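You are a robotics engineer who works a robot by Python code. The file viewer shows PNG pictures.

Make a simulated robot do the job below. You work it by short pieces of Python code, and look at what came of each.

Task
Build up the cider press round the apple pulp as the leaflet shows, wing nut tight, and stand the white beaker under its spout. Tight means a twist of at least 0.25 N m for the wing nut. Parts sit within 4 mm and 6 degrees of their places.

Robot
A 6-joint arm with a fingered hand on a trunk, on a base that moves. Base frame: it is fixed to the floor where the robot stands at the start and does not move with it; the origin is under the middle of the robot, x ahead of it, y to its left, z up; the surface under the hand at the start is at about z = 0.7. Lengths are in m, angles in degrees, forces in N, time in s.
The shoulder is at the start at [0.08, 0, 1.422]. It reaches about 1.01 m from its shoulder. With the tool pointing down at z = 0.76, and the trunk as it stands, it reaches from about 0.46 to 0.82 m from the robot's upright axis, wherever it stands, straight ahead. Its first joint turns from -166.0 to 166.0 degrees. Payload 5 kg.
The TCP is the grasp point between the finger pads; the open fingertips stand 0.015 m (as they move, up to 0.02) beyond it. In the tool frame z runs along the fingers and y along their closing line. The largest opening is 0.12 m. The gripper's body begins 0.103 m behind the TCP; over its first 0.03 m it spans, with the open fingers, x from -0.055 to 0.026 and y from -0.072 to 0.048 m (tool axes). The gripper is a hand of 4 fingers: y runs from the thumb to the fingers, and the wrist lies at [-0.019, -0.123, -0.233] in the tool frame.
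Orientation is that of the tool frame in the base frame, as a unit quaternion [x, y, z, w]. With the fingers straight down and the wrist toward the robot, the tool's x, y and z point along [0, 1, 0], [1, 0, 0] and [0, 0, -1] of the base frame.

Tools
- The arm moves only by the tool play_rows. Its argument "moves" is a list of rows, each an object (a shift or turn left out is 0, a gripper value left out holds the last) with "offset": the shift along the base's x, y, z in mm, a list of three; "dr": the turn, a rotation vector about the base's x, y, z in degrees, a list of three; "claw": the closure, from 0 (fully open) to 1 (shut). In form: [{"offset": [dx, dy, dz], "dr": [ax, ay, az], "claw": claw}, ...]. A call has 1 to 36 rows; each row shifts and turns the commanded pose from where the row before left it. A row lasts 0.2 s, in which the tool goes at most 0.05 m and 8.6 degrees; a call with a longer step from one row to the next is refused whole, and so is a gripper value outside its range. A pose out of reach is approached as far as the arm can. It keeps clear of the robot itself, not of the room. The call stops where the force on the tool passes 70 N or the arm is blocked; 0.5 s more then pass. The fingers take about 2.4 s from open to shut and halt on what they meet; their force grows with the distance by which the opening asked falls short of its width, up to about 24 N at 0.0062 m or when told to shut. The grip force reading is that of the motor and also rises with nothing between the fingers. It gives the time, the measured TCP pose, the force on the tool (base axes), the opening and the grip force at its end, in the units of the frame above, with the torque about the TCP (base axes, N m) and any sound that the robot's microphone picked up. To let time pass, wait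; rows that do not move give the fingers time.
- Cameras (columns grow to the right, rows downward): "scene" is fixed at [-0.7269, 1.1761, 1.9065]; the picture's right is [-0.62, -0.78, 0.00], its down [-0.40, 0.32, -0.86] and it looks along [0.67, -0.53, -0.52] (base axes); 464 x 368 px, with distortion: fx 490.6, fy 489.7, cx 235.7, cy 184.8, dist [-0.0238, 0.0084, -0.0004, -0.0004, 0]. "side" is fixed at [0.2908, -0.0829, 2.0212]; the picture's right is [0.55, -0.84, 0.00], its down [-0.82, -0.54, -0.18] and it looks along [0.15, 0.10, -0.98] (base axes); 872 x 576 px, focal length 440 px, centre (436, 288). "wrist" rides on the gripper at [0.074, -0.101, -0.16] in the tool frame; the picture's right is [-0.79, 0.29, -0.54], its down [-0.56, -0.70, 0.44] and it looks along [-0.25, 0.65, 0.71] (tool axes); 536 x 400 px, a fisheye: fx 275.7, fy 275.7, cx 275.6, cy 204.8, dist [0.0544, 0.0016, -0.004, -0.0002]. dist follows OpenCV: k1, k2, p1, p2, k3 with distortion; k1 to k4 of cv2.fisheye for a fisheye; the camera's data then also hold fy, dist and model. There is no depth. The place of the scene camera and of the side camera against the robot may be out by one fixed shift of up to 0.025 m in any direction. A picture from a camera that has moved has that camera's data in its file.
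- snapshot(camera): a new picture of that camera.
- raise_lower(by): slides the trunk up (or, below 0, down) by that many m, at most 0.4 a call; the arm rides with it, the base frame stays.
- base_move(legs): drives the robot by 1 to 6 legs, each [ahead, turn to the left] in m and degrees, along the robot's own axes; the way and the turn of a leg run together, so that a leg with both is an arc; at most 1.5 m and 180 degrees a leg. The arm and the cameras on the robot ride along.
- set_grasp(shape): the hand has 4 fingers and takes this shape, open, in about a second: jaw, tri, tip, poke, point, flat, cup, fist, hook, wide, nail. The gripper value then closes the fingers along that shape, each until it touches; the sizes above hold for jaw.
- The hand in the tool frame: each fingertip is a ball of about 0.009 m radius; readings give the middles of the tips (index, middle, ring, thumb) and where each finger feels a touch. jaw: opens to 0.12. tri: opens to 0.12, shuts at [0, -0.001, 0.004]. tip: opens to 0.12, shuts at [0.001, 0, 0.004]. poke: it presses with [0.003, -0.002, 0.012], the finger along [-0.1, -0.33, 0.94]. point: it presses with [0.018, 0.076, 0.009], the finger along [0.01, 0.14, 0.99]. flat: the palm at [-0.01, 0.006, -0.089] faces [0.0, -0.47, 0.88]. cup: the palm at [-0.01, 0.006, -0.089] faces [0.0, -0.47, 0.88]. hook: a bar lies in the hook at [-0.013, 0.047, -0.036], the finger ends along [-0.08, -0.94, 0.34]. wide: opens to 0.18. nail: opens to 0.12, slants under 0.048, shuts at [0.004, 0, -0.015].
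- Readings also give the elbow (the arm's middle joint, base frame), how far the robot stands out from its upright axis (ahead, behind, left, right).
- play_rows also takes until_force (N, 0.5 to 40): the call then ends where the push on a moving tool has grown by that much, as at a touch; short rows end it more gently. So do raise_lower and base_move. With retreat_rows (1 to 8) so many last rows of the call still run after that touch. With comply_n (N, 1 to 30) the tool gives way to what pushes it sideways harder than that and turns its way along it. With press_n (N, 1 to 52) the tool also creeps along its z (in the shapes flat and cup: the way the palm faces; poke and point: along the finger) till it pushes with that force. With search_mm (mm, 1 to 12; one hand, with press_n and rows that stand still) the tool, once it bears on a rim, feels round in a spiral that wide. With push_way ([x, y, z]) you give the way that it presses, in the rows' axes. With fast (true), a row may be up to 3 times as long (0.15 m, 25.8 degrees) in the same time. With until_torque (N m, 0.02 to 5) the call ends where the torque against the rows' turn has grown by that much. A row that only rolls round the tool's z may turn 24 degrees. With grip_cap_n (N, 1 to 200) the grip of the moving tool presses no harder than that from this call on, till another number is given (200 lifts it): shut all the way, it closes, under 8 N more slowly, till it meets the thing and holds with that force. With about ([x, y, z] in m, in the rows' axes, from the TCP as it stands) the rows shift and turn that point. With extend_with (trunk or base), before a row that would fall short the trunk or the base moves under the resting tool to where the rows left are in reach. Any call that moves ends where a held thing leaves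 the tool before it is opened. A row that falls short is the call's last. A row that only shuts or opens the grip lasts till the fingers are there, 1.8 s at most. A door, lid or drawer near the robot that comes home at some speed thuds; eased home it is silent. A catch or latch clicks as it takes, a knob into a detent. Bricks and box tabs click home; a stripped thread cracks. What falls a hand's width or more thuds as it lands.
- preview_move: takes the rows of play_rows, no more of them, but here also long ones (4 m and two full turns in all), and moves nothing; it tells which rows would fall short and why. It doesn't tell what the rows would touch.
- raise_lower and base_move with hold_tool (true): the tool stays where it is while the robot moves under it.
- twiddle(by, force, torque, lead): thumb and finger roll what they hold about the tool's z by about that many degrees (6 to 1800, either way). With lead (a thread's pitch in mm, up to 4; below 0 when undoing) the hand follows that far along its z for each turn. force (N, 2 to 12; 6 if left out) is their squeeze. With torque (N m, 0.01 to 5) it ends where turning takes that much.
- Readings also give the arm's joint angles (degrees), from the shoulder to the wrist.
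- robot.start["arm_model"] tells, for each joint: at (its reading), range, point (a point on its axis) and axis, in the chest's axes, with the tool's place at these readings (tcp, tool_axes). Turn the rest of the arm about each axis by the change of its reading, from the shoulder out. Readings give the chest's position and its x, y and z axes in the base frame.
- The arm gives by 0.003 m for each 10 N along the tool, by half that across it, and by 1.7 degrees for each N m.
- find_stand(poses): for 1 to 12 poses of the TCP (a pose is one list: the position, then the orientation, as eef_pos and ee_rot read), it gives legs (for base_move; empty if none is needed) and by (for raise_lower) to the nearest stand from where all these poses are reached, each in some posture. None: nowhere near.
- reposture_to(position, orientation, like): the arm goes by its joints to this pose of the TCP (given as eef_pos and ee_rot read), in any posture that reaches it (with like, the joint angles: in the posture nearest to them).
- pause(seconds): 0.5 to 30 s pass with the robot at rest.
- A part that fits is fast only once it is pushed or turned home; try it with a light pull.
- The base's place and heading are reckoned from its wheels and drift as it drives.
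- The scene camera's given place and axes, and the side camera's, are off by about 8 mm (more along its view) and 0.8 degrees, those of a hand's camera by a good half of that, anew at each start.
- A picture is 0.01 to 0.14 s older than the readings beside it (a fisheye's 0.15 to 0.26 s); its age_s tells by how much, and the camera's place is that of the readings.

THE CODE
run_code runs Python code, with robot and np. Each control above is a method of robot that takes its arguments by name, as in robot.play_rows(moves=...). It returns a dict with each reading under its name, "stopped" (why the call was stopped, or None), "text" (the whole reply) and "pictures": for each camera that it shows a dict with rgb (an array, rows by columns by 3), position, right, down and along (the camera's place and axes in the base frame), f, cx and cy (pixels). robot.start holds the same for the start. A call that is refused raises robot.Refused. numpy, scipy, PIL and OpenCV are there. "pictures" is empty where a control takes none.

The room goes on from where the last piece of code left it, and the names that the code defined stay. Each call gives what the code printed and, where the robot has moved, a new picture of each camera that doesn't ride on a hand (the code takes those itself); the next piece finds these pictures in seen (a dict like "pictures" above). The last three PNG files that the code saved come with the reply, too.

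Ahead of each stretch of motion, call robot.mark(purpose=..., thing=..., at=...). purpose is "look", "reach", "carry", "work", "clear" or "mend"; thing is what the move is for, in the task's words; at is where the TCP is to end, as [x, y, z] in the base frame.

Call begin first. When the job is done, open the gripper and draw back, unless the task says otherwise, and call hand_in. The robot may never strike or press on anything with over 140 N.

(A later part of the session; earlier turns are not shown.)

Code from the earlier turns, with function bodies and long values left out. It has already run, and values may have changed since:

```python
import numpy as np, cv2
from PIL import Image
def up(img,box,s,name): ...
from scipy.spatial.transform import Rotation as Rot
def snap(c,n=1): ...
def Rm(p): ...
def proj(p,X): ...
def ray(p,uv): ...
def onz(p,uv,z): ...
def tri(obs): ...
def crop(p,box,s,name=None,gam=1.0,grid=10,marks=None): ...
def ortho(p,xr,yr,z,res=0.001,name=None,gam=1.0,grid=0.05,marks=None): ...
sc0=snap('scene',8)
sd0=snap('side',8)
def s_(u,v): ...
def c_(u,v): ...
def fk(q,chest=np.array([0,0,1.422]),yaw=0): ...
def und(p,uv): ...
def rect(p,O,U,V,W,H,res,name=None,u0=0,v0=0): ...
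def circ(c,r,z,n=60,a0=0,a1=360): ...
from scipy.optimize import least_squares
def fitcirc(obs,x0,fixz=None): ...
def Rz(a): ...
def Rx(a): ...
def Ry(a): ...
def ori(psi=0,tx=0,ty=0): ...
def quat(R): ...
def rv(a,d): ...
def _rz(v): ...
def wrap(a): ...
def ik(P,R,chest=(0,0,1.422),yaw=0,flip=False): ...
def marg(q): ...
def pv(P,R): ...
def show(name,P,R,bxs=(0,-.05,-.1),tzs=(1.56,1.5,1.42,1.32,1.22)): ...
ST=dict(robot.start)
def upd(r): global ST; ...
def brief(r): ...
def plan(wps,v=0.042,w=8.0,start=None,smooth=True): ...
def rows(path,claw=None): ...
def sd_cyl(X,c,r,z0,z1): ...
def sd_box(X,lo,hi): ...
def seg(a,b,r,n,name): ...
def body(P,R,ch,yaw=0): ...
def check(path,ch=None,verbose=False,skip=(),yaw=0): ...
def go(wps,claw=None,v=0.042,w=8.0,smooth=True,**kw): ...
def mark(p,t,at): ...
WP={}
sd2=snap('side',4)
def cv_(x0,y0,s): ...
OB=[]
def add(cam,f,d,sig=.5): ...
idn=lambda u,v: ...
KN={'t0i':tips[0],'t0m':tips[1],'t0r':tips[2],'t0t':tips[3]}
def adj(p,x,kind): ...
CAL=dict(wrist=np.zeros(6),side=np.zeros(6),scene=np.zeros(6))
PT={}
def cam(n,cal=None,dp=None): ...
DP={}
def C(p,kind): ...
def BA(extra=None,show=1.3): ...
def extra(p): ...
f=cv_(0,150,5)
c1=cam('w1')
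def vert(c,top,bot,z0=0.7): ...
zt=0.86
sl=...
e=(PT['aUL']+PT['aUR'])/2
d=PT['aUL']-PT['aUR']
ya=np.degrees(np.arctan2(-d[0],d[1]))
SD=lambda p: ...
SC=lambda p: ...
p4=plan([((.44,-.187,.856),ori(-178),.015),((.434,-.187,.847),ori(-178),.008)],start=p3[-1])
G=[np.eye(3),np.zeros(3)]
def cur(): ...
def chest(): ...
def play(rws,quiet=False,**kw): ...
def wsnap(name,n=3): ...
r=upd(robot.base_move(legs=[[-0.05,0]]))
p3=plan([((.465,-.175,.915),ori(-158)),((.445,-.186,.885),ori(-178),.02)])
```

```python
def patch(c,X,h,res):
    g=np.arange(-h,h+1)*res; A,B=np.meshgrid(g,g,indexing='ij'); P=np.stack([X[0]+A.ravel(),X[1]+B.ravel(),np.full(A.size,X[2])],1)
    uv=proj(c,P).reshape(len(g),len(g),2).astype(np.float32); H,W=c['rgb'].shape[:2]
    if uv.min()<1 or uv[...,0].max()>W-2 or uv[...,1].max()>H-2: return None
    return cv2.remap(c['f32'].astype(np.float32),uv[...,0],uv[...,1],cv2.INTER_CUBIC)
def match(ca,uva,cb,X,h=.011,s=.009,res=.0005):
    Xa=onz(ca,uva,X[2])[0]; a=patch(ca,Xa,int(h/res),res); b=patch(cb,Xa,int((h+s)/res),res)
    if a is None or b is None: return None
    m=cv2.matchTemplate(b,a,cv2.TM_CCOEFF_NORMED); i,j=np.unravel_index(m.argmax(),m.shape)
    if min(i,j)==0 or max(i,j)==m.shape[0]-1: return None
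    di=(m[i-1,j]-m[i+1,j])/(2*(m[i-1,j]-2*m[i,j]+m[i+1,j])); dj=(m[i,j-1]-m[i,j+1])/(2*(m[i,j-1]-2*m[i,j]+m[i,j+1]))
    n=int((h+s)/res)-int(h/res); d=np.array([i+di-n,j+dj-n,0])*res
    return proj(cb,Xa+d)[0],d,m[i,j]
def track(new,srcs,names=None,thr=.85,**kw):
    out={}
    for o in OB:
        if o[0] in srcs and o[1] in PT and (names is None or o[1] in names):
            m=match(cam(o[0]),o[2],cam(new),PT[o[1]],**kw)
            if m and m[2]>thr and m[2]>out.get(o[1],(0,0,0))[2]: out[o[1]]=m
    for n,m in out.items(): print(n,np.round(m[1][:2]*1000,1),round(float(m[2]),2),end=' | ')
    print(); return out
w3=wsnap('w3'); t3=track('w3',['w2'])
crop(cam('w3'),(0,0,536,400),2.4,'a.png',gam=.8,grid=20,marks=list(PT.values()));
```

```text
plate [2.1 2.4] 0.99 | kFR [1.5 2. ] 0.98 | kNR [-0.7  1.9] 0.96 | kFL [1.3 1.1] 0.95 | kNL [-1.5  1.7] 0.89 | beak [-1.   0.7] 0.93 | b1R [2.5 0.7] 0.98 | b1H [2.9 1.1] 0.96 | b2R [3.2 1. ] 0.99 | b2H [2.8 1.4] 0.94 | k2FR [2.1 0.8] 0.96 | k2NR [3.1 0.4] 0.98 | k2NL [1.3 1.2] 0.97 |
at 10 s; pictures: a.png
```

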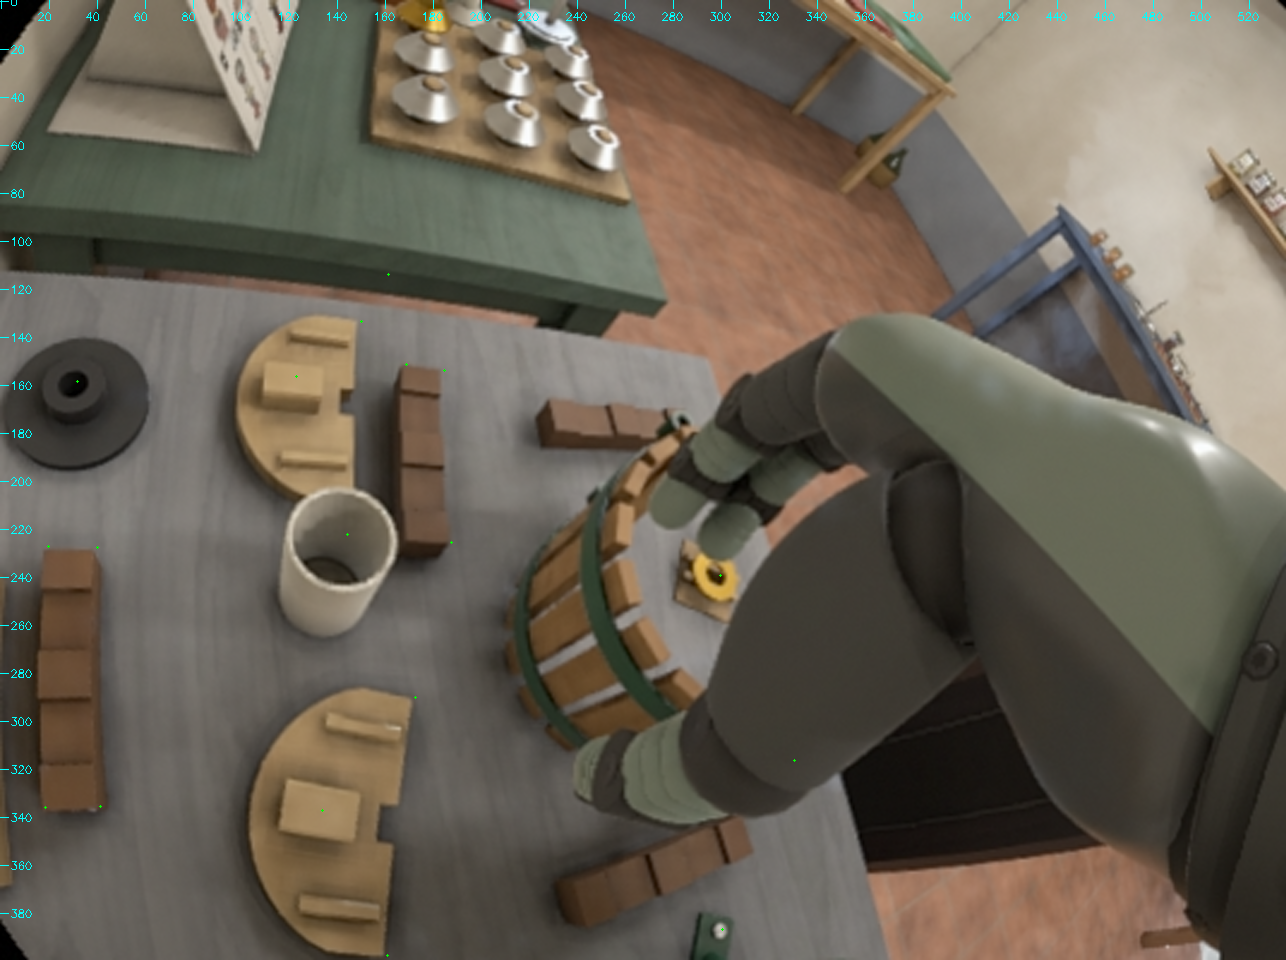

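```python
EP={'w0':0,'w1':0,'w2':0,'w3':1}; GE={0:np.zeros(3),1:np.zeros(3)}; epoch=1
def gmat(g): return [Rz(np.degrees(g[2])),np.array([g[0],g[1],0])]
def wsnap(name,n=3):
    p=snap('wrist',n); p['P']=np.array(ST['eef_pos']); p['R']=Rm(p).T@MW; p['tips']=np.array(ST['fingertips']); p['q']=ST['joint angles']
    WP[name]=p; EP[name]=epoch; return cam(name)
MW=np.mean([Rm(WP[n])@WP[n]['R'] for n in WP],0); U,S_,V=np.linalg.svd(MW); MW=U@V
for n in WP: print(n,np.degrees(Rot.from_matrix(Rm(WP[n]).T@MW@WP[n]['R'].T).as_rotvec()),WP[n]['R'].T@(WP[n]['position']-WP[n]['P']))
def cam(n,cal=None,dp=None,ge=None):
    cal=cal or CAL; ge=ge or GE
    if n=='side': return adj(sd0,cal['side'],'f')
    if n=='scene': return adj(sc0,cal['scene'],'f')
    q=adj(WP[n],cal['wrist'],'wrist'); A,t=gmat(ge[EP[n]])
    q['position']=A@q['position']+t; q['P']=A@q['P']+t; q['R']=A@q['R']
    for k in('right','down','along'): q[k]=A@q[k]
    dp=DP.get(n) if dp is None else dp
    if dp is None: return q
    D=Rot.from_rotvec(dp[3:]).as_matrix(); q2=adj(q,dp,'f'); q2['P']=q2['position']+D@(q['P']-q['position']); q2['R']=D@q['R']; return q2
def BA(extra=None,show=1.3):
    global G
    names=sorted({o[1] for o in OB if o[1] not in KN and sum(1 for a in OB if a[1]==o[1])>1})
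    ws=sorted({o[0] for o in OB}-{'side','scene'}); es=sorted({EP[w] for w in ws}-{0})
    X0=[PT[n] if n in PT else tri([(cam(o[0]),o[2]) for o in OB if o[1]==n])[0] for n in names]
    ob=[o for o in OB if o[1] in names or o[1] in KN]; cams=sorted({o[0] for o in ob}); byc={c:[o for o in ob if o[0]==c] for c in cams}
    a=21+6*len(ws); b=a+3*len(es)
    def unp(x):
        cal=dict(wrist=x[:6],side=x[6:12],scene=x[12:18]); dp={w:x[21+6*i:27+6*i] for i,w in enumerate(ws)}
        ge=dict(GE); ge.update({e:x[a+3*i:a+3*i+3] for i,e in enumerate(es)})
        pts=dict(KN); pts.update({n:x[b+3*i:b+3*i+3] for i,n in enumerate(names)}); return cal,dp,ge,pts
    cache={}
    def res(x,rep=False):
        cal,dp,ge,pts=unp(x); out=[]
        for c in cams:
            oo=byc[c]; X=np.array([pts[o[1]] for o in oo])
            key=X.tobytes()+(cal[c].tobytes() if c in cal else cal['wrist'].tobytes()+dp[c].tobytes()+ge[EP[c]].tobytes())
            if (c,key) in cache and not rep: out.append(cache[c,key]); continue
            e=proj(cam(c,cal,dp.get(c),ge),X)-np.array([o[2] for o in oo])
            if rep: print(c,'rms %.2f'%np.sqrt((e**2).mean()),np.round(dp[c][:3]*1000,1) if c in dp else '',np.round(np.degrees(dp[c][3:]),2) if c in dp else '',[(o[1],np.round(a_,1).tolist()) for o,a_ in zip(oo,e) if np.abs(a_).max()>show])
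            cache[c,key]=(e/np.array([o[3] for o in oo])[:,None]).ravel(); out.append(cache[c,key])
        sh=x[18:21]
        out+=[x[:3]/.003,x[3:6]/.006,(x[6:9]-sh)/.006,x[9:12]/.011,(x[12:15]-sh)/.006,x[15:18]/.011,sh/.012,x[a:b]/.02]
        for w in ws: out+=[dp[w][:3]/.0006,dp[w][3:]/.002]
        if extra: out.append(np.array(extra(pts)))
        return np.concatenate(out)
    x0=np.concatenate([CAL['wrist'],CAL['side'],CAL['scene'],np.zeros(3)]+[DP.get(w,np.zeros(6)) for w in ws]+[GE[e] for e in es]+X0)
    r=least_squares(res,x0,loss='soft_l1',f_scale=2,x_scale=.001,max_nfev=12); res(r.x,True)
    cal,dp,ge,pts=unp(r.x); CAL.update({k:v.copy() for k,v in cal.items()}); DP.update(dp); GE.update(ge); PT.update({n:pts[n].copy() for n in names})
    sdv=np.sqrt(np.diag(np.linalg.inv(r.jac.T@r.jac)))
    for i,k in enumerate(CAL): print(k,np.round(CAL[k][:3]*1000,1),np.round(np.degrees(CAL[k][3:]),2),'+-',np.round(sdv[6*i:6*i+3]*1000,1),np.round(np.degrees(sdv[6*i+3:6*i+6]),2))
    for e in es: print('epoch',e,np.round(GE[e][:2]*1000,1),round(np.degrees(GE[e][2]),2))
    G=gmat(GE[epoch])
def addm(c,t,skip=(),sig=.5):
    for n,m in t.items():
        if n not in skip: OB.append((c,n,m[0],sig))
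addm('w3',t3,('kNR','kNL','beak'))
add('w3',cv_(0,0,2.4),dict(fR=(720,930),wash=(716,576)),.7)
BA(extra)
p3=plan([((.49,-.175,.915),ori(-158)),((.46,-.186,.883),ori(-178),.02)]);check(p3)
r=play(rows(p3,0.35))
c=wsnap('w4')
def halfpts(c0,yaw,z):
    L=[]
    for a in np.radians(np.arange(-3,4)*20.2):
        for rr in(.0858,.095):
            for t in(-.0115,.0115): L.append([rr*np.cos(a)-t*np.sin(a),rr*np.sin(a)+t*np.cos(a),0])
    for s in(-1,1):
        L+=[[x,s*y,0] for x in(.002,.026) for y in(.078,.095)]+[[.0095,s*.1073,-.01],[.0095,s*.1073,-.109]]
    return np.array(L)@Rz(yaw).T+[c0[0],c0[1],z]
crop(c,(120,120,400,400),4.5,'a.png',gam=.8,marks=halfpts((.3448,-.190),2,.86))
crop(c,(0,0,536,400),2.4,'b.png',gam=.8,grid=20,marks=list(PT.values()));
```

```text
w0 [0.006  0.0311 0.1678] [ 0.0751 -0.1014 -0.1596]
w1 [-0.0058 -0.0753 -0.0047] [ 0.0748 -0.1021 -0.1597]
w2 [ 0.1254  0.0438 -0.0262] [ 0.0734 -0.1023 -0.1591]
w3 [-0.0754  0.     -0.1371] [ 0.0728 -0.1014 -0.1598]
scene rms 0.28   []
side rms 0.28   [('kNR', [1.5, -0.5])]
w0 rms 0.56 [ 0.4 -0.2 -0.2] [ 0.02 -0.01 -0.09] [('t0t', [1.6, -1.8])]
w1 rms 0.26 [-0.1  0.2  0.1] [-0.02  0.01  0.07] []
w2 rms 0.20 [ 0.3  0.1 -0. ] [ 0.01 -0.06 -0.01] []
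w3 rms 0.19 [-0.   0.   0.2] [-0.   -0.01 -0.  ] []
wrist [-0.9 -1.6 -4.8] [0.31 0.65 0.33] +- [0.9 1.2 1.3] [0.16 0.11 0.21]
side [ -3.2  -0.6 -14.1] [-0.29 -0.05  0.28] +- [5.3 4.5 3.3] [0.19 0.22 0.22]
scene [-10.7   9.3  -5. ] [-0.62  0.03  0.19] +- [7.7 6.9 7.1] [0.19 0.22 0.2 ]
epoch 1 [-1.3  0.9] -0.18
rows 9 joint margin (np.float64(0.4), 3, array([   7.,   25.,    0.,   65.,  -29., -115.,  127.])) elbow (np.float64(0.253), np.float64(-0.011), 0) {}
t 12.4 stop: None P [ 0.459  -0.186   0.8853] zax [ 0.0014 -0.0014 -1.    ] yax [-0.9994 -0.0336 -0.0014] F [1.0, -0.9, 0.7] T [0.0, 0.0, 0.02] w 0.0768 g 0.0 chest 1.5599999999999998
    joint angles: [16.2, 34.2, 0.0, 40.4, -11.7, -109.8, 161.2]
    joints allow a turn about the tool's z of: [10.0, -320.0]
at 12 s; pictures: scene, side, a.png, b.png
```

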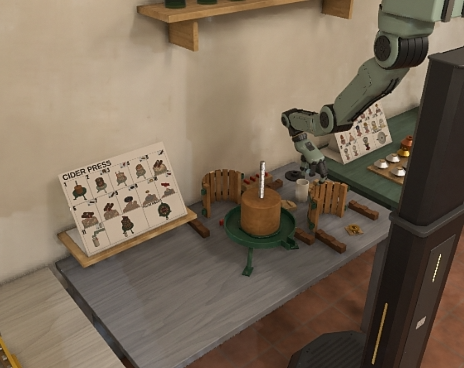

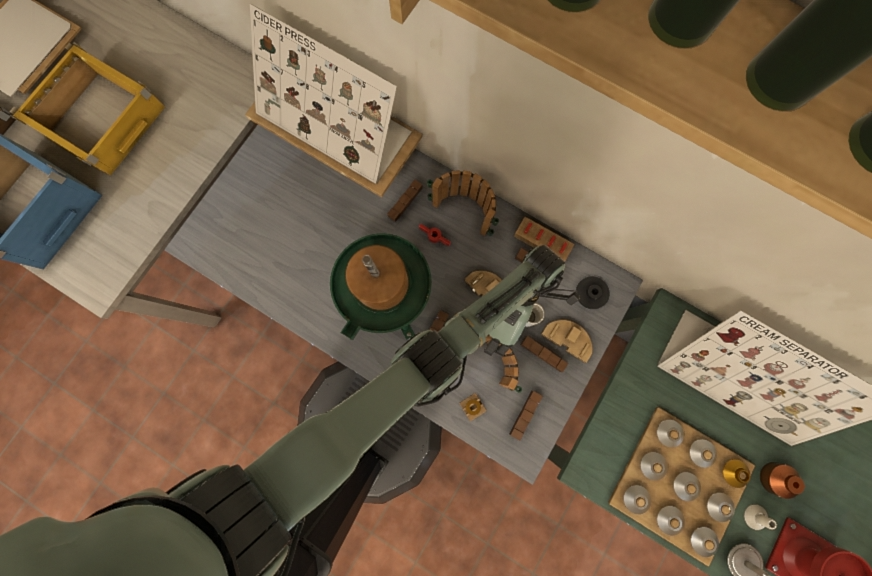

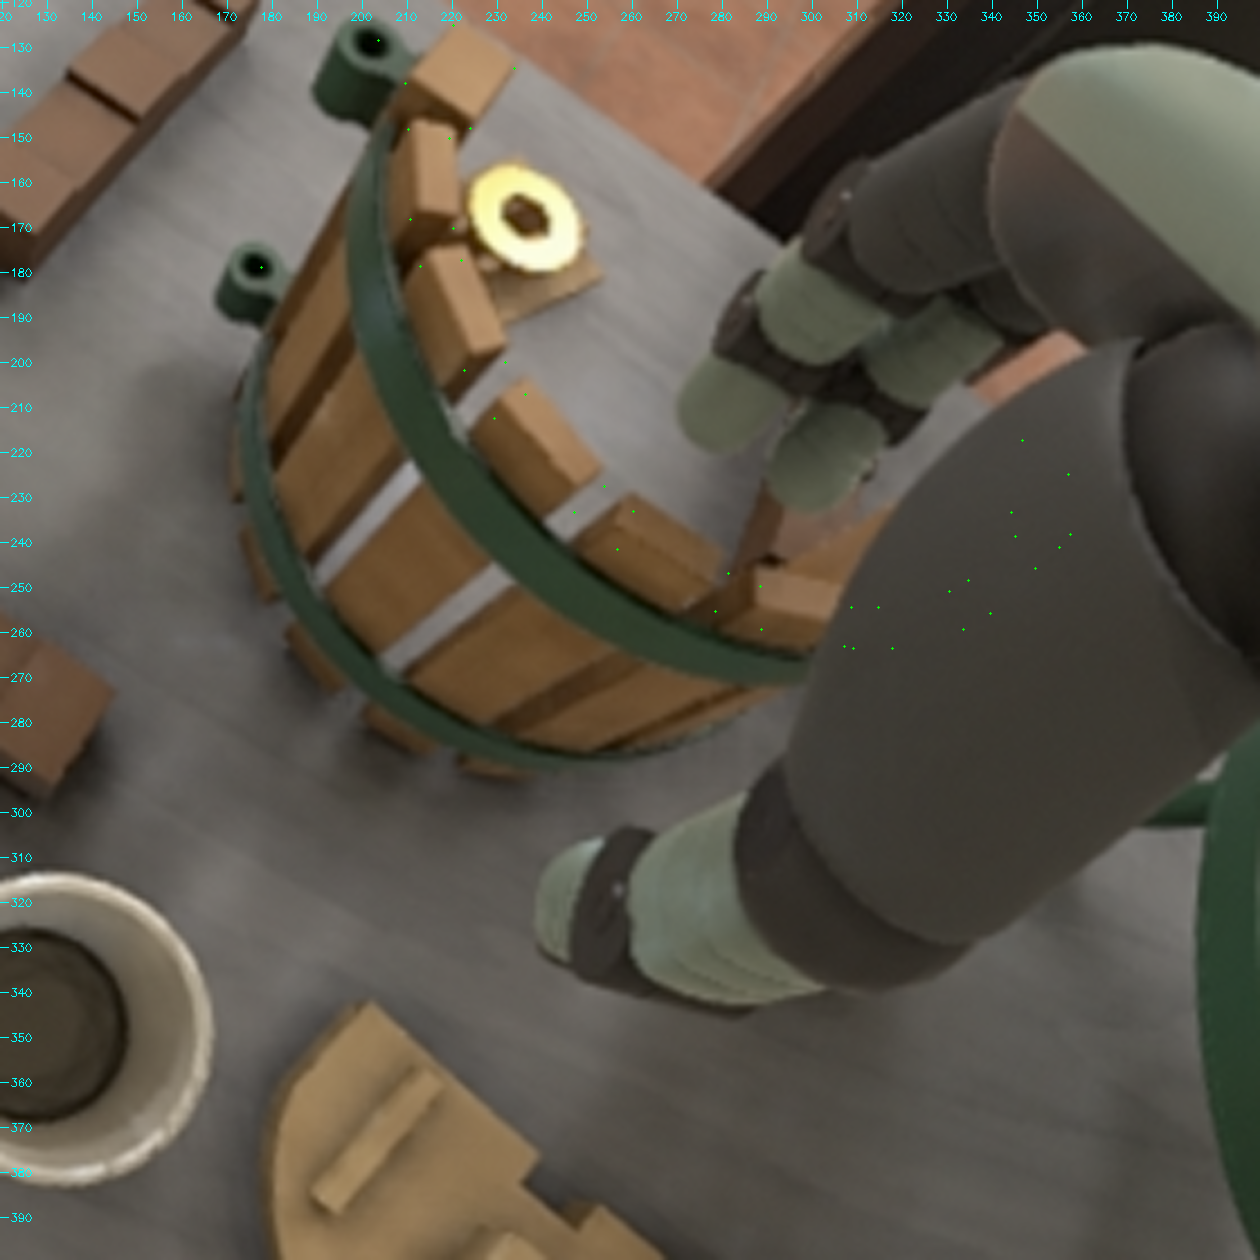

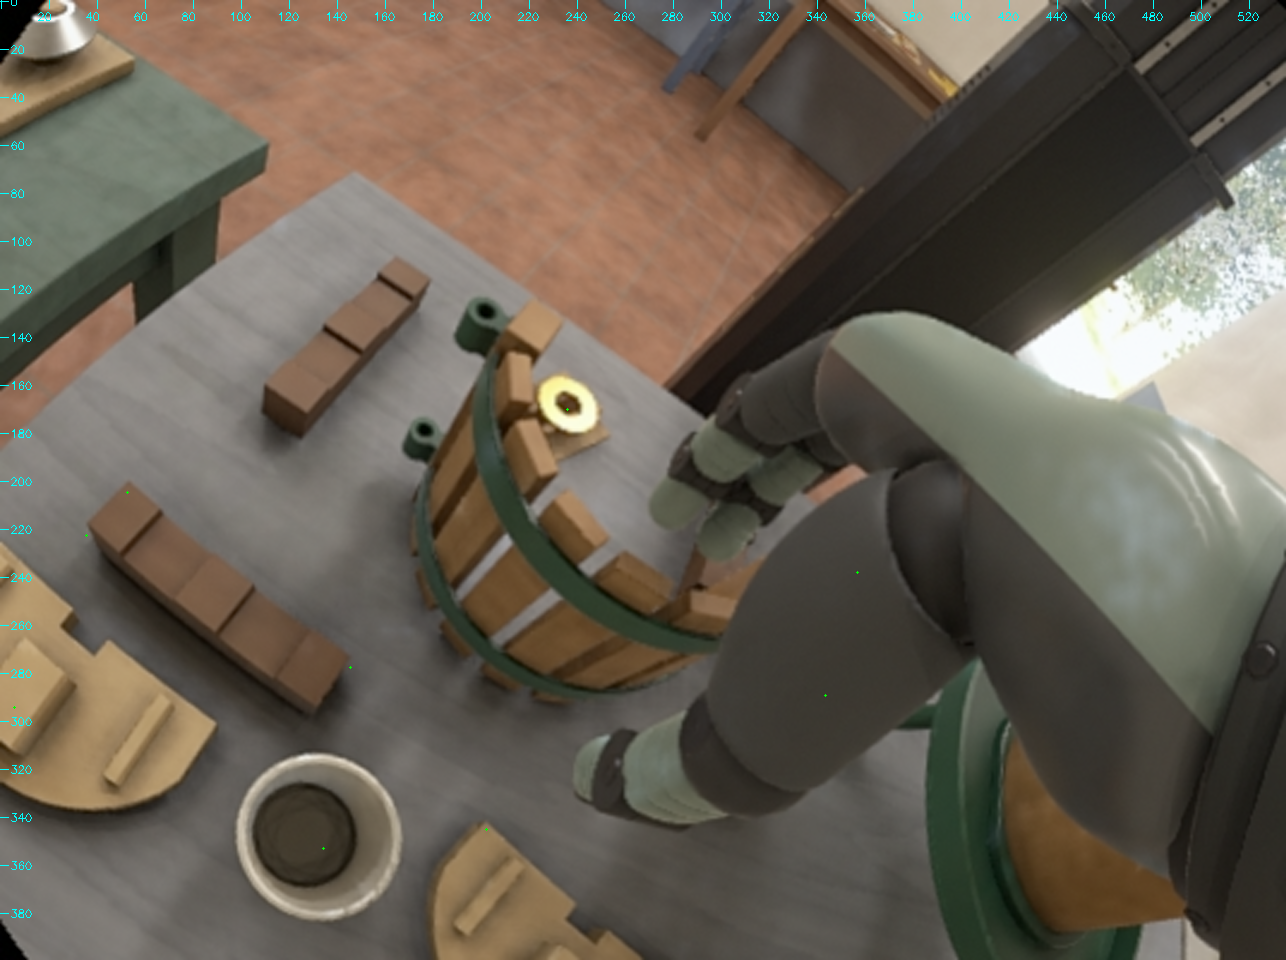

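```python
add('w4',cv_(0,0,2.4),dict(k2FR=(87,524),k2NR=(127,482),k2NL=(349,659),beak=(319,836),b2L=(217,726),tn=(355,171),k3FR=(265,385),k3NR=(398,257),k3NL=(431,279),k3FL=(303,409)),.7)
f4=cv_(120,120,4.5)
add('w4',f4,dict(b1R=(371,1001),wash=(526,217),bUR=(370,43),bLR=(255,266)),.5)
add('side',s_,dict(bUR=(795,995),k3FR=(890,1026),k3FL=(851,1003),k3NR=(800,1199),k3NL=(761,1176)),.5)
add('side',cv_(415,160,6),dict(b2L=(763,1043)),.5)
add('w3',cv_(0,0,2.4),dict(bUR=(682,419),tn=(706,356),beak=(341,540),k3FR=(548,399)),.8)
add('w2',cv_(0,100,4),dict(tn=(1240,212),k3FR=(1013,281)),.7)
def extra(p):
    z=[p[n][2] for n in ('kFL','kFR','kNR','kNL','k2FR','k2NR','k2NL','k3FR','k3FL','k3NR','k3NL')]
    o=list((np.array(z)-np.mean(z))/.001)
    o+=[(p['aUL'][2]-p['aUR'][2])/.001,(p['aUL'][2]-p['bUL'][2])/.001,(p['aUL'][2]-p['bUR'][2])/.001,(p['aLL'][2]-p['aLR'][2])/.001,(p['tn'][2]-p['tc'][2])/.001,(p['b1L'][2]-p['b2L'][2])/.001]
    o+=list((p['aUL']-p['aLL'])[:2]/.0007)+list((p['aUR']-p['aLR'])[:2]/.0007)
    o+=[(np.linalg.norm(p['aUL']-p['aUR'])-np.linalg.norm(p['bUL']-p['bUR']))/.001]
    return o
BA(extra)
for n in ('bUL','bUR','aUL','aUR','aLL','sp','tc','tn','kFL','beak','wash','nut','fR'): print(n,PT[n])
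c=cam('w4')
e=(PT['bUL']+PT['bUR'])/2;d=PT['bUL']-PT['bUR'];yb=np.degrees(np.arctan2(-d[0],d[1]));cB=e-Rz(yb)@[.0095,0,0];print(cB,yb,np.linalg.norm(d))
print('middle slat top',onz(c,[f4(*a) for a in [(632,493),(727,555),(700,590),(614,532)]],cB[2]+.01))
print(cur(),c['P'])
crop(c,(120,120,400,400),4.5,'a.png',gam=.8,marks=halfpts(cB,yb,cB[2]+.01));
```

```text
scene rms 0.31   []
side rms 0.31   [('kNR', [1.5, -0.5])]
w0 rms 0.61 [ 0.3  0.  -0.3] [ 0.06  0.04 -0.1 ] [('t0m', [-1.5, 0.1]), ('t0t', [1.5, -1.9])]
w1 rms 0.26 [-0.1  0.2  0. ] [0.   0.01 0.07] []
w2 rms 0.23 [ 0.4 -0.   0.1] [-0.08 -0.04  0.01] []
w3 rms 0.44 [-0.4 -0.3  0.5] [-0.11  0.05 -0.11] [('tn', [0.4, 1.3])]
w4 rms 0.32 [ 0.4  0.3 -0.3] [ 0.11 -0.15  0.07] []
wrist [-1.  -1.3 -4.8] [0.27 0.55 0.47] +- [0.9 1.1 1.3] [0.14 0.1  0.2 ]
side [ -1.7   0.6 -12.6] [-0.34  0.07  0.17] +- [4.8 4.2 3.1] [0.17 0.2  0.21]
scene [-8.9 13.1 -2.9] [-0.65  0.12  0.08] +- [7.4 6.9 6.9] [0.18 0.21 0.2 ]
epoch 1 [-0.7  0.4] -0.09
bUL [ 0.3497 -0.0827  0.8489]
bUR [ 0.36   -0.2969  0.8476]
aUL [0.7039 0.2062 0.8483]
aUR [ 0.71   -0.0087  0.8484]
aLL [0.7038 0.2067 0.7497]
sp [0.3954 0.1609 1.0943]
tc [ 0.8484 -0.4704  0.7007]
tn [ 0.1681 -0.4904  0.7009]
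kFL [ 0.7214 -0.1095  0.7303]
beak [ 0.5582 -0.2353  0.7951]
wash [ 0.252  -0.2383  0.7186]
nut [0.6155 0.1324 0.7258]
fR [0.3223 0.0301 0.709 ]
[ 0.3454 -0.1903  0.8483] 2.737511108011235 0.21442116376726308
middle slat top [[ 0.4279 -0.1984  0.8583]
 [ 0.4272 -0.1752  0.8583]
 [ 0.4378 -0.1778  0.8583]
 [ 0.4378 -0.1984  0.8583]]
(array([ 0.4599, -0.1857,  0.8853]), array([[ 0.0352, -0.9994,  0.0014],
       [-0.9994, -0.0352, -0.0014],
       [ 0.0014, -0.0014, -1.    ]])) [ 0.4607 -0.1851  0.8849]
at 12 s; pictures: a.png
```

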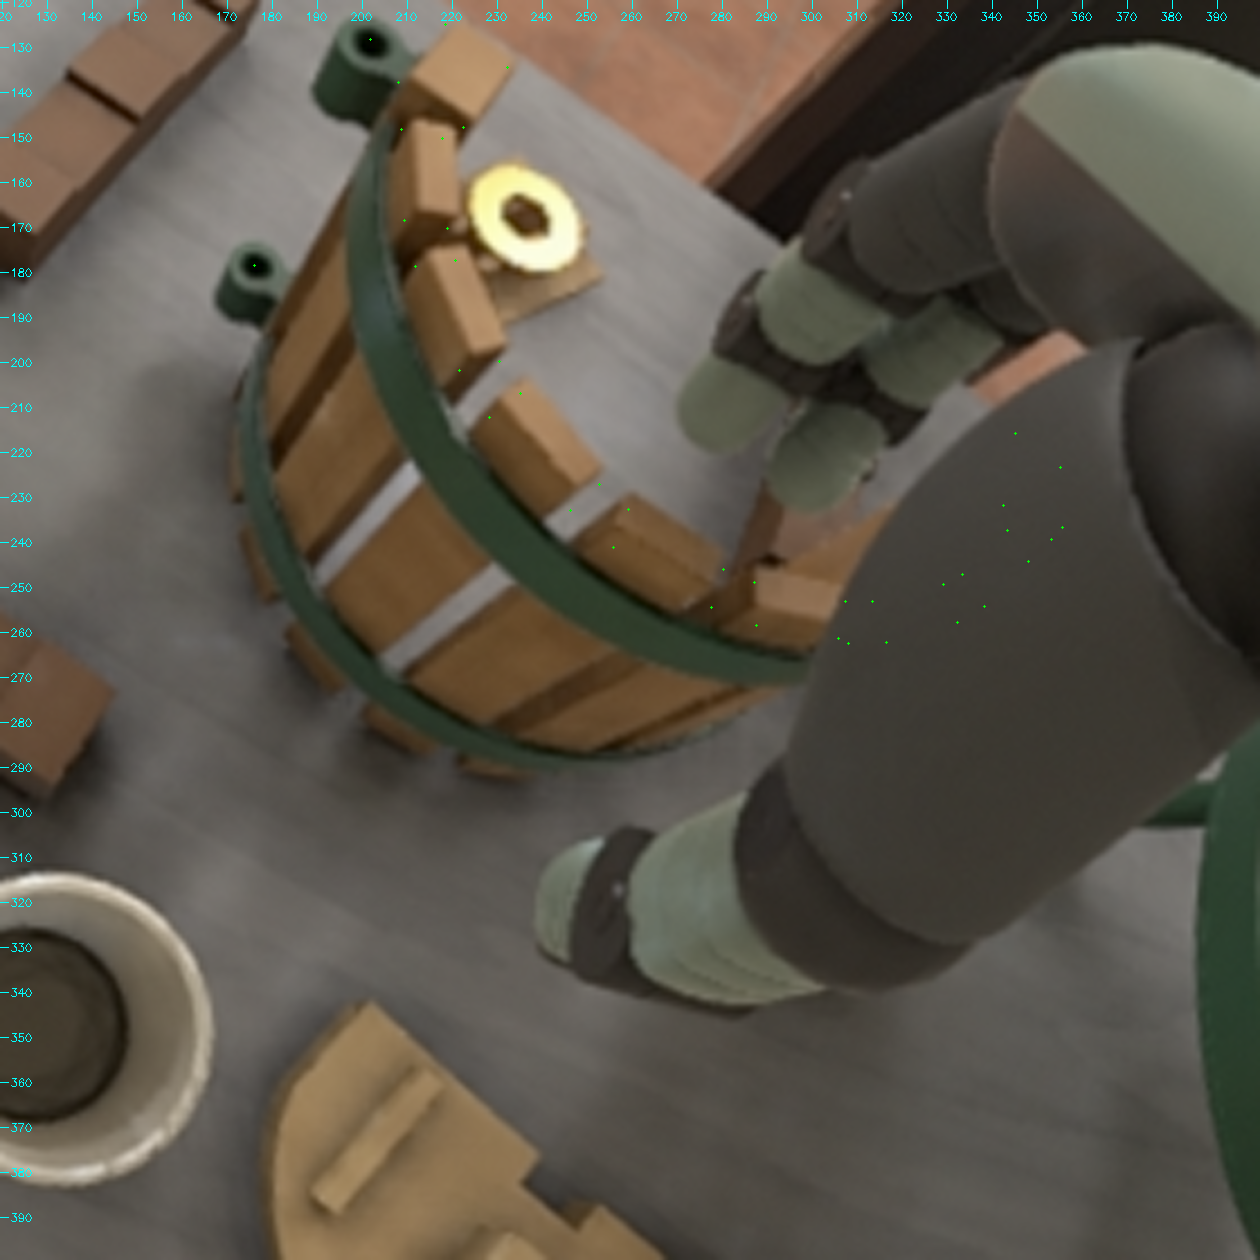

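```python
p4=plan([((.440,-.187,.862),ori(-177.5),.016),((.4355,-.187,.847),ori(-177.5),.01)]);check(p4)
r=play(rows(p4,lambda s:0.35+0.35*s)+[{'claw':1.0}]);print(r['text'])
c=wsnap('w5')
crop(c,(120,100,400,380),4.5,'a.png',gam=.8,marks=halfpts(cB,yb,.861));
```

```text
rows 6 joint margin (np.float64(4.5), 0, array([  16.,   33.,    0.,   42.,  -12., -110.,  161.])) elbow (np.float64(0.314), np.float64(-0.071), 4) {}
t 15.9 stop: None P [ 0.4352 -0.1871  0.8449] zax [-0.0014 -0.0014 -1.    ] yax [-0.9992 -0.0408  0.0014] F [-1.2, 0.2, 0.3] T [0.01, 0.03, -0.02] w 0.0093 g 16.6 chest 1.5599
    touch: [[0.0118, 0.0075, 0.0046], [-0.0119, 0.0082, 0.0041], -, [0.0007, -0.0058, 0.0026]]
    joint angles: [17.0, 32.6, 0.0, 36.1, -11.9, -103.9, 161.6]
    joints allow a turn about the tool's z of: [10.0, -320.0]
t: 15.9
eef_pos: [0.4362, -0.1869, 0.8449]
ee_rot: [0.722, -0.692, 0.0, 0.001]
ft_force: [-1.2, 0.2, 0.3]
wrist_torque: [0.01, 0.03, -0.02]
grip_width: 0.0093
grasp_force: 16.6
shape: tri
fingertips: [[0.0117, 0.0141, 0.0047], [-0.0115, 0.0141, 0.0037], [-0.0335, -0.008, -0.0708], [-0.0003, -0.0136, 0.003]]
touch: [[0.0118, 0.0075, 0.0046], [-0.0119, 0.0082, 0.0041], -, [0.0007, -0.0058, 0.0026]]
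joint angles: [17.0, 32.6, 0.0, 36.1, -11.9, -103.9, 161.6]
elbow: [0.2693, -0.0722, 1.233]
joints allow a turn about the tool's z of: [10.0, -320.0]
trunk travel left (down, up): [-0.839, 0.001]
robot x, y, heading: [-0.0545, -0.0008, 0.2]
stands out: [0.672, 0.296, 0.338, 0.338]
chest position: [-0.0501, -0.0009, 1.5599]
chest axes: [[1.0, 0.0, 0.0], [0.0, 1.0, 0.0], [0.0, 0.0, 1.0]]
at 16 s; pictures: scene, side, a.png
```

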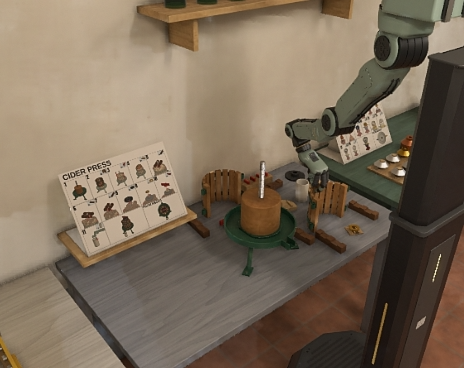

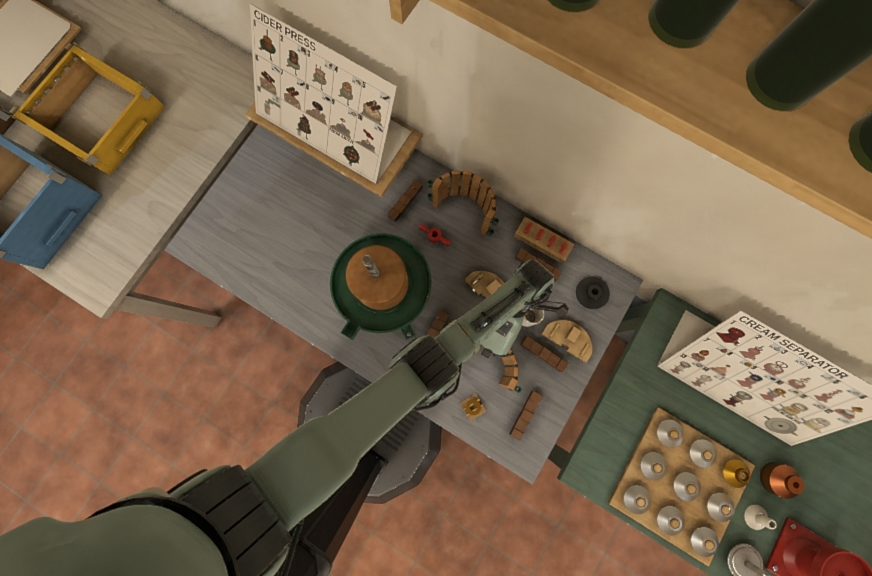

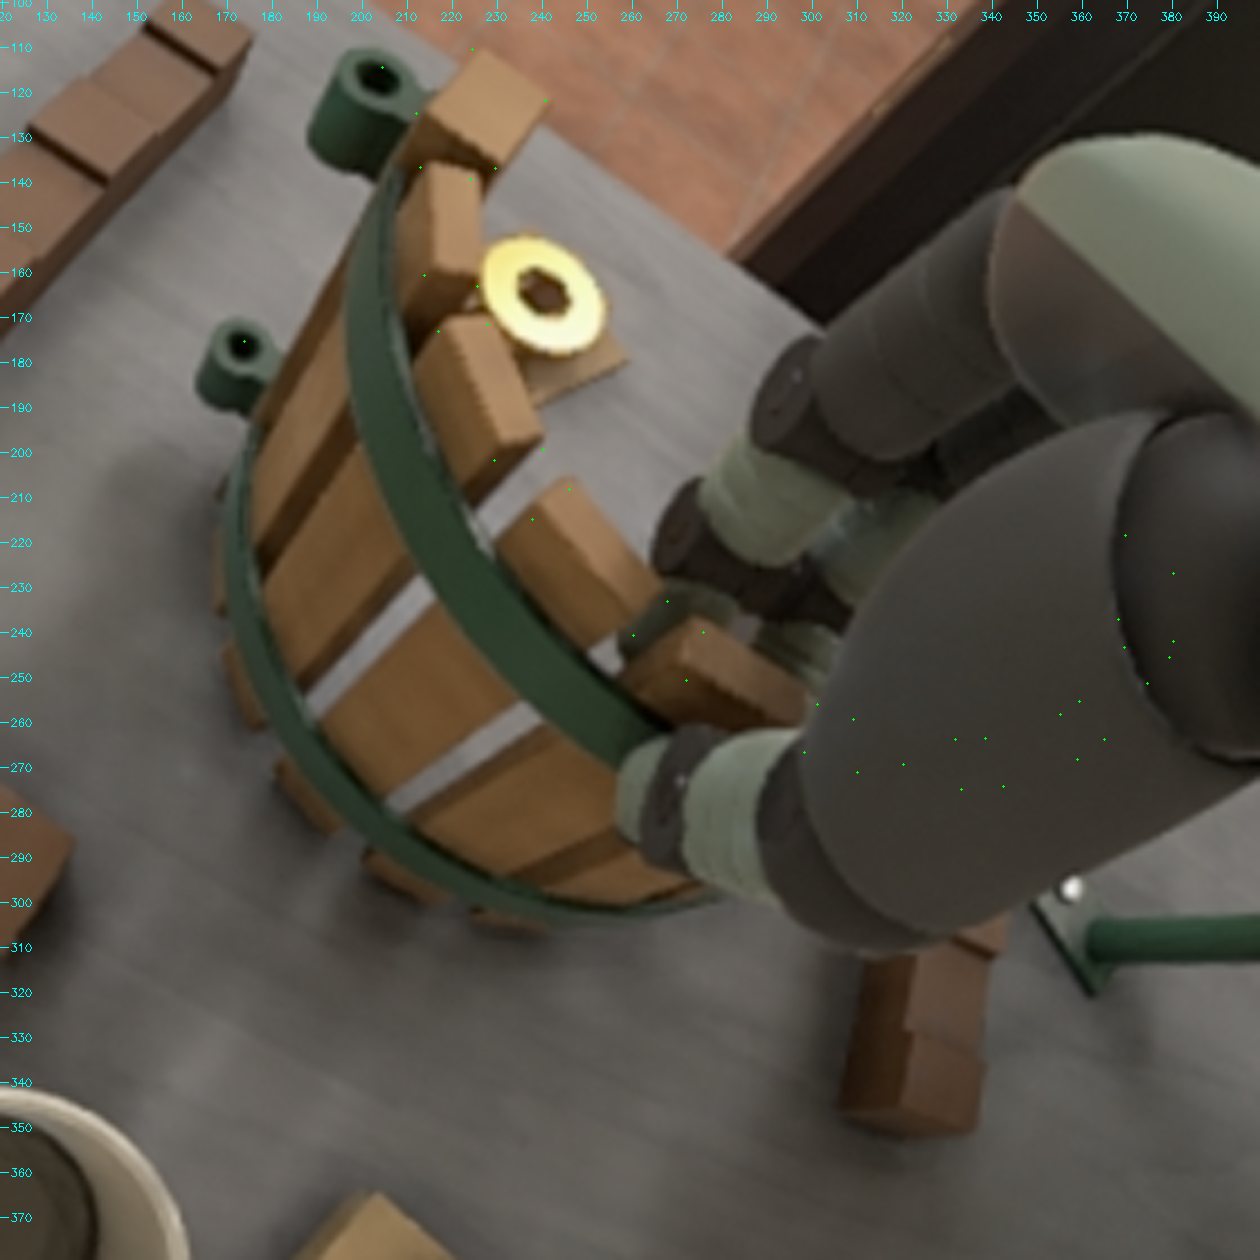

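```python
mark('carry','basket half',(.306,.160,.965))
p=plan([((.438,-.187,.862),ori(-177.5),.008),((.458,-.187,.895),ori(-172),.016)]);check(p)
r=play(rows(p,1.0)+[{},{}]);print(r['fingertips'])
c=wsnap('w6')
a=crop(cam('w5'),(150,100,330,330),4,None,gam=.8);b=crop(c,(150,100,330,330),4,None,gam=.8)
Image.fromarray(np.hstack([a,b])).save('a.png')
```

```text
rows 7 joint margin (np.float64(1.9), 7, array([  15.,   31.,    0.,   48.,  -15., -113.,  155.])) elbow (np.float64(0.31), np.float64(-0.068), 4) {}
t 18.3 stop: None P [ 0.4597 -0.1877  0.8958] zax [-0.0058  0.0024 -1.    ] yax [-0.99   -0.1409  0.0054] F [-0.4, 0.5, -5.2] T [0.0, -0.15, 0.0] w 0.0085 g 24.1 chest 1.5593
    mean force: [-0.02, 0.0, -4.79]
    touch: [[0.012, 0.0091, 0.004], [-0.0106, 0.0094, 0.0046], -, [0.0023, -0.0055, 0.0037]]
    joint angles: [15.4, 31.6, 0.0, 47.0, -15.0, -112.8, 154.8]
    joints allow a turn about the tool's z of: [20.0, -320.0]
[[0.0114, 0.0154, 0.0057], [-0.0095, 0.0145, 0.0056], [-0.033, -0.005, -0.0781], [0.0, -0.0103, 0.0029]]
at 18 s; pictures: scene, side, a.png
```

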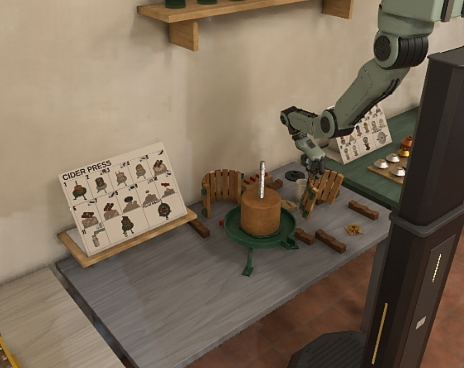

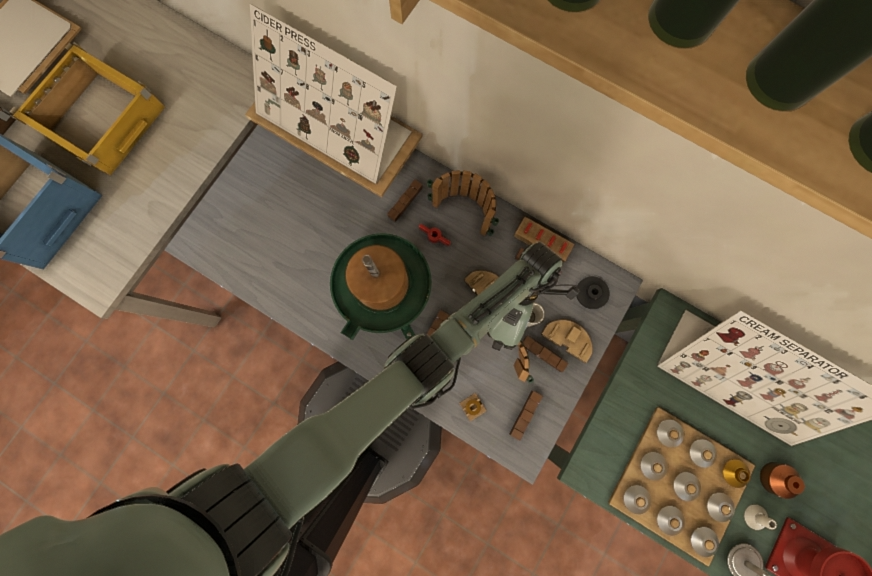

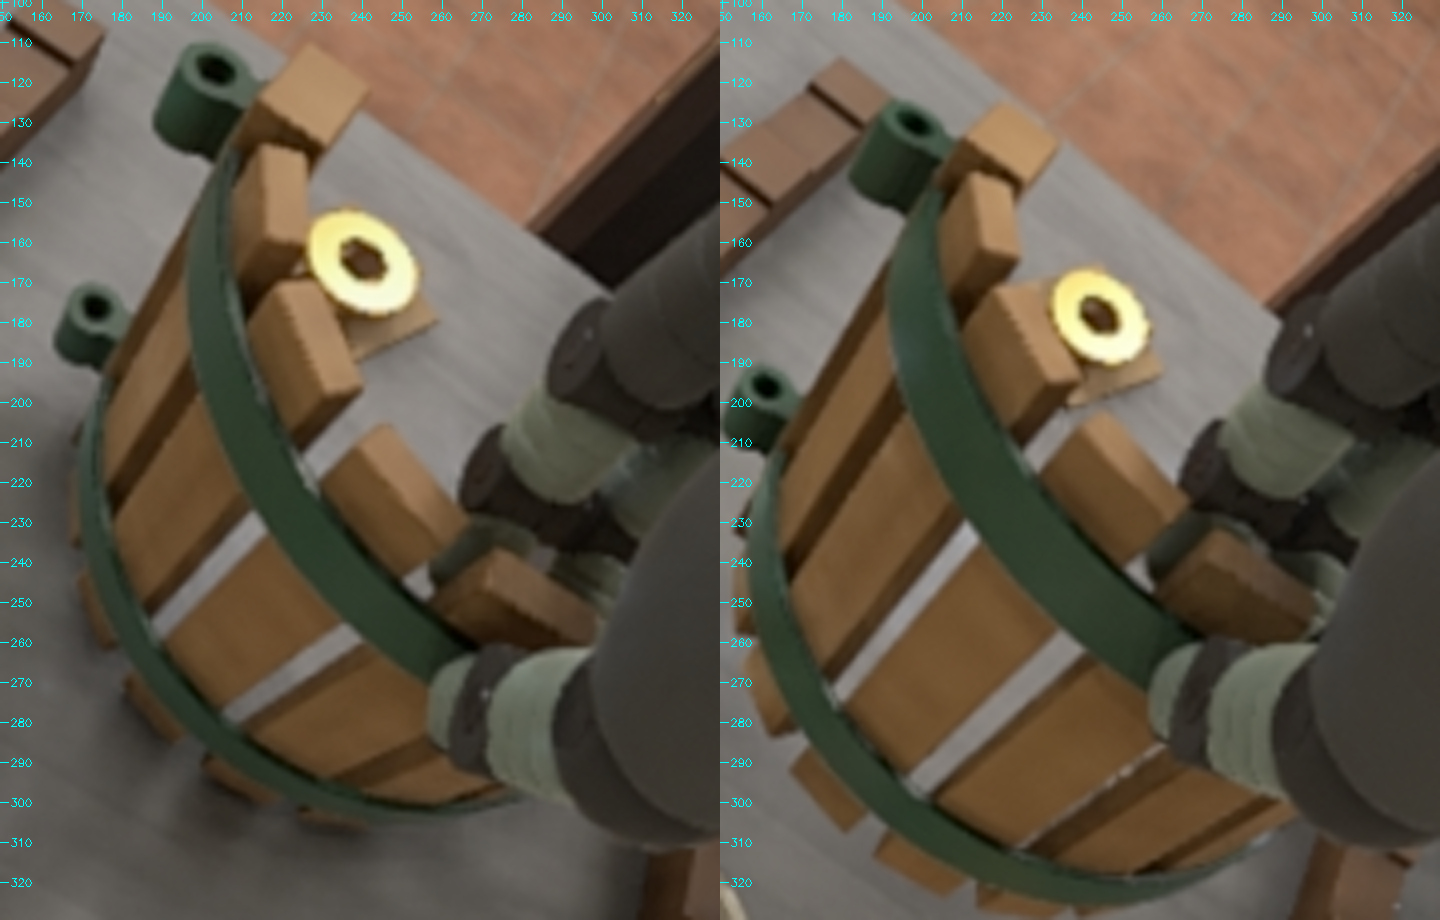

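```python
f5=cv_(150,100,4);c5=cam('w5');c6=cam('w6')
ft={'ue':((214,70),(911,122),.850),'le':((96,307),(765,386),.751),'ef':((310,43),(1002,102),.861),'er':((369,91),(1059,143),.861),'s2i':((362,387),(1080,375),.861),'s2o':((322,402),(1046,383),.861),'s3i':((384,424),(1103,410),.861),'s3o':((354,447),(1072,430),.861),'s4i':((497,547),(1218,530),.861),'s4o':((478,582),(1200,558),.861),'bo1':((175,741),(848,833),.701),'bo2':((124,683),(790,772),.701)}
HM={n:(onz(c5,f5(*a),z)[0]-[cB[0],cB[1],.701])@Rz(yb) for n,(a,b,z) in ft.items()}
for n in HM: print(n,HM[n],np.hypot(*HM[n][:2]).round(4))
def pnp(c,Xm,uv,R,t):
    def res(x): return (proj(c,np.array(Xm)@(Rot.from_rotvec(x[3:]).as_matrix()@R).T+t+x[:3])-np.array(uv)).ravel()
    r=least_squares(res,np.zeros(6)); return Rot.from_rotvec(r.x[3:]).as_matrix()@R,t+r.x[:3],np.sqrt((r.fun**2).mean())
Rh,th,e=pnp(c6,list(HM.values()),[f5(b[0]-720,b[1]) for a,b,z in ft.values()],Rz(8),np.array([.37,-.2,.75]))
print(e,th,Rot.from_matrix(Rh).as_euler('ZYX',degrees=True))
print('TCP in half',Rh.T@(c6['P']-th),'was',Rz(yb).T@(c5['P']-[cB[0],cB[1],.701]))
print('tool in half',Rot.from_matrix(Rh.T@c6['R']@ori(180).T).as_euler('ZYX',degrees=True))
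```

```text
ue [ 0.0121 -0.1069  0.149 ] 0.1075
le [ 0.0101 -0.1071  0.05  ] 0.1076
ef [-0.0003 -0.0935  0.16  ] 0.0935
er [ 0.0015 -0.077   0.16  ] 0.077
s2i [ 0.0706 -0.0481  0.16  ] 0.0854
s2o [ 0.0783 -0.053   0.16  ] 0.0945
s3i [ 0.0748 -0.0416  0.16  ] 0.0856
s3o [ 0.0825 -0.0446  0.16  ] 0.0938
s4i [ 0.0839 -0.0139  0.16  ] 0.0851
s4o [ 0.0923 -0.015   0.16  ] 0.0935
bo1 [ 0.0885 -0.0226  0.    ] 0.0913
bo2 [ 0.0809 -0.0435  0.    ] 0.0918
0.5380356519770292 [ 0.4045 -0.1937  0.7343] [  7.3244 -13.3328   0.2956]
TCP in half [ 0.0913 -0.0003  0.1444] was [ 0.0899 -0.0012  0.1439]
tool in half [ 0.7169 13.5093  0.0603]
at 18 s; pictures: none, as the robot has not moved
```

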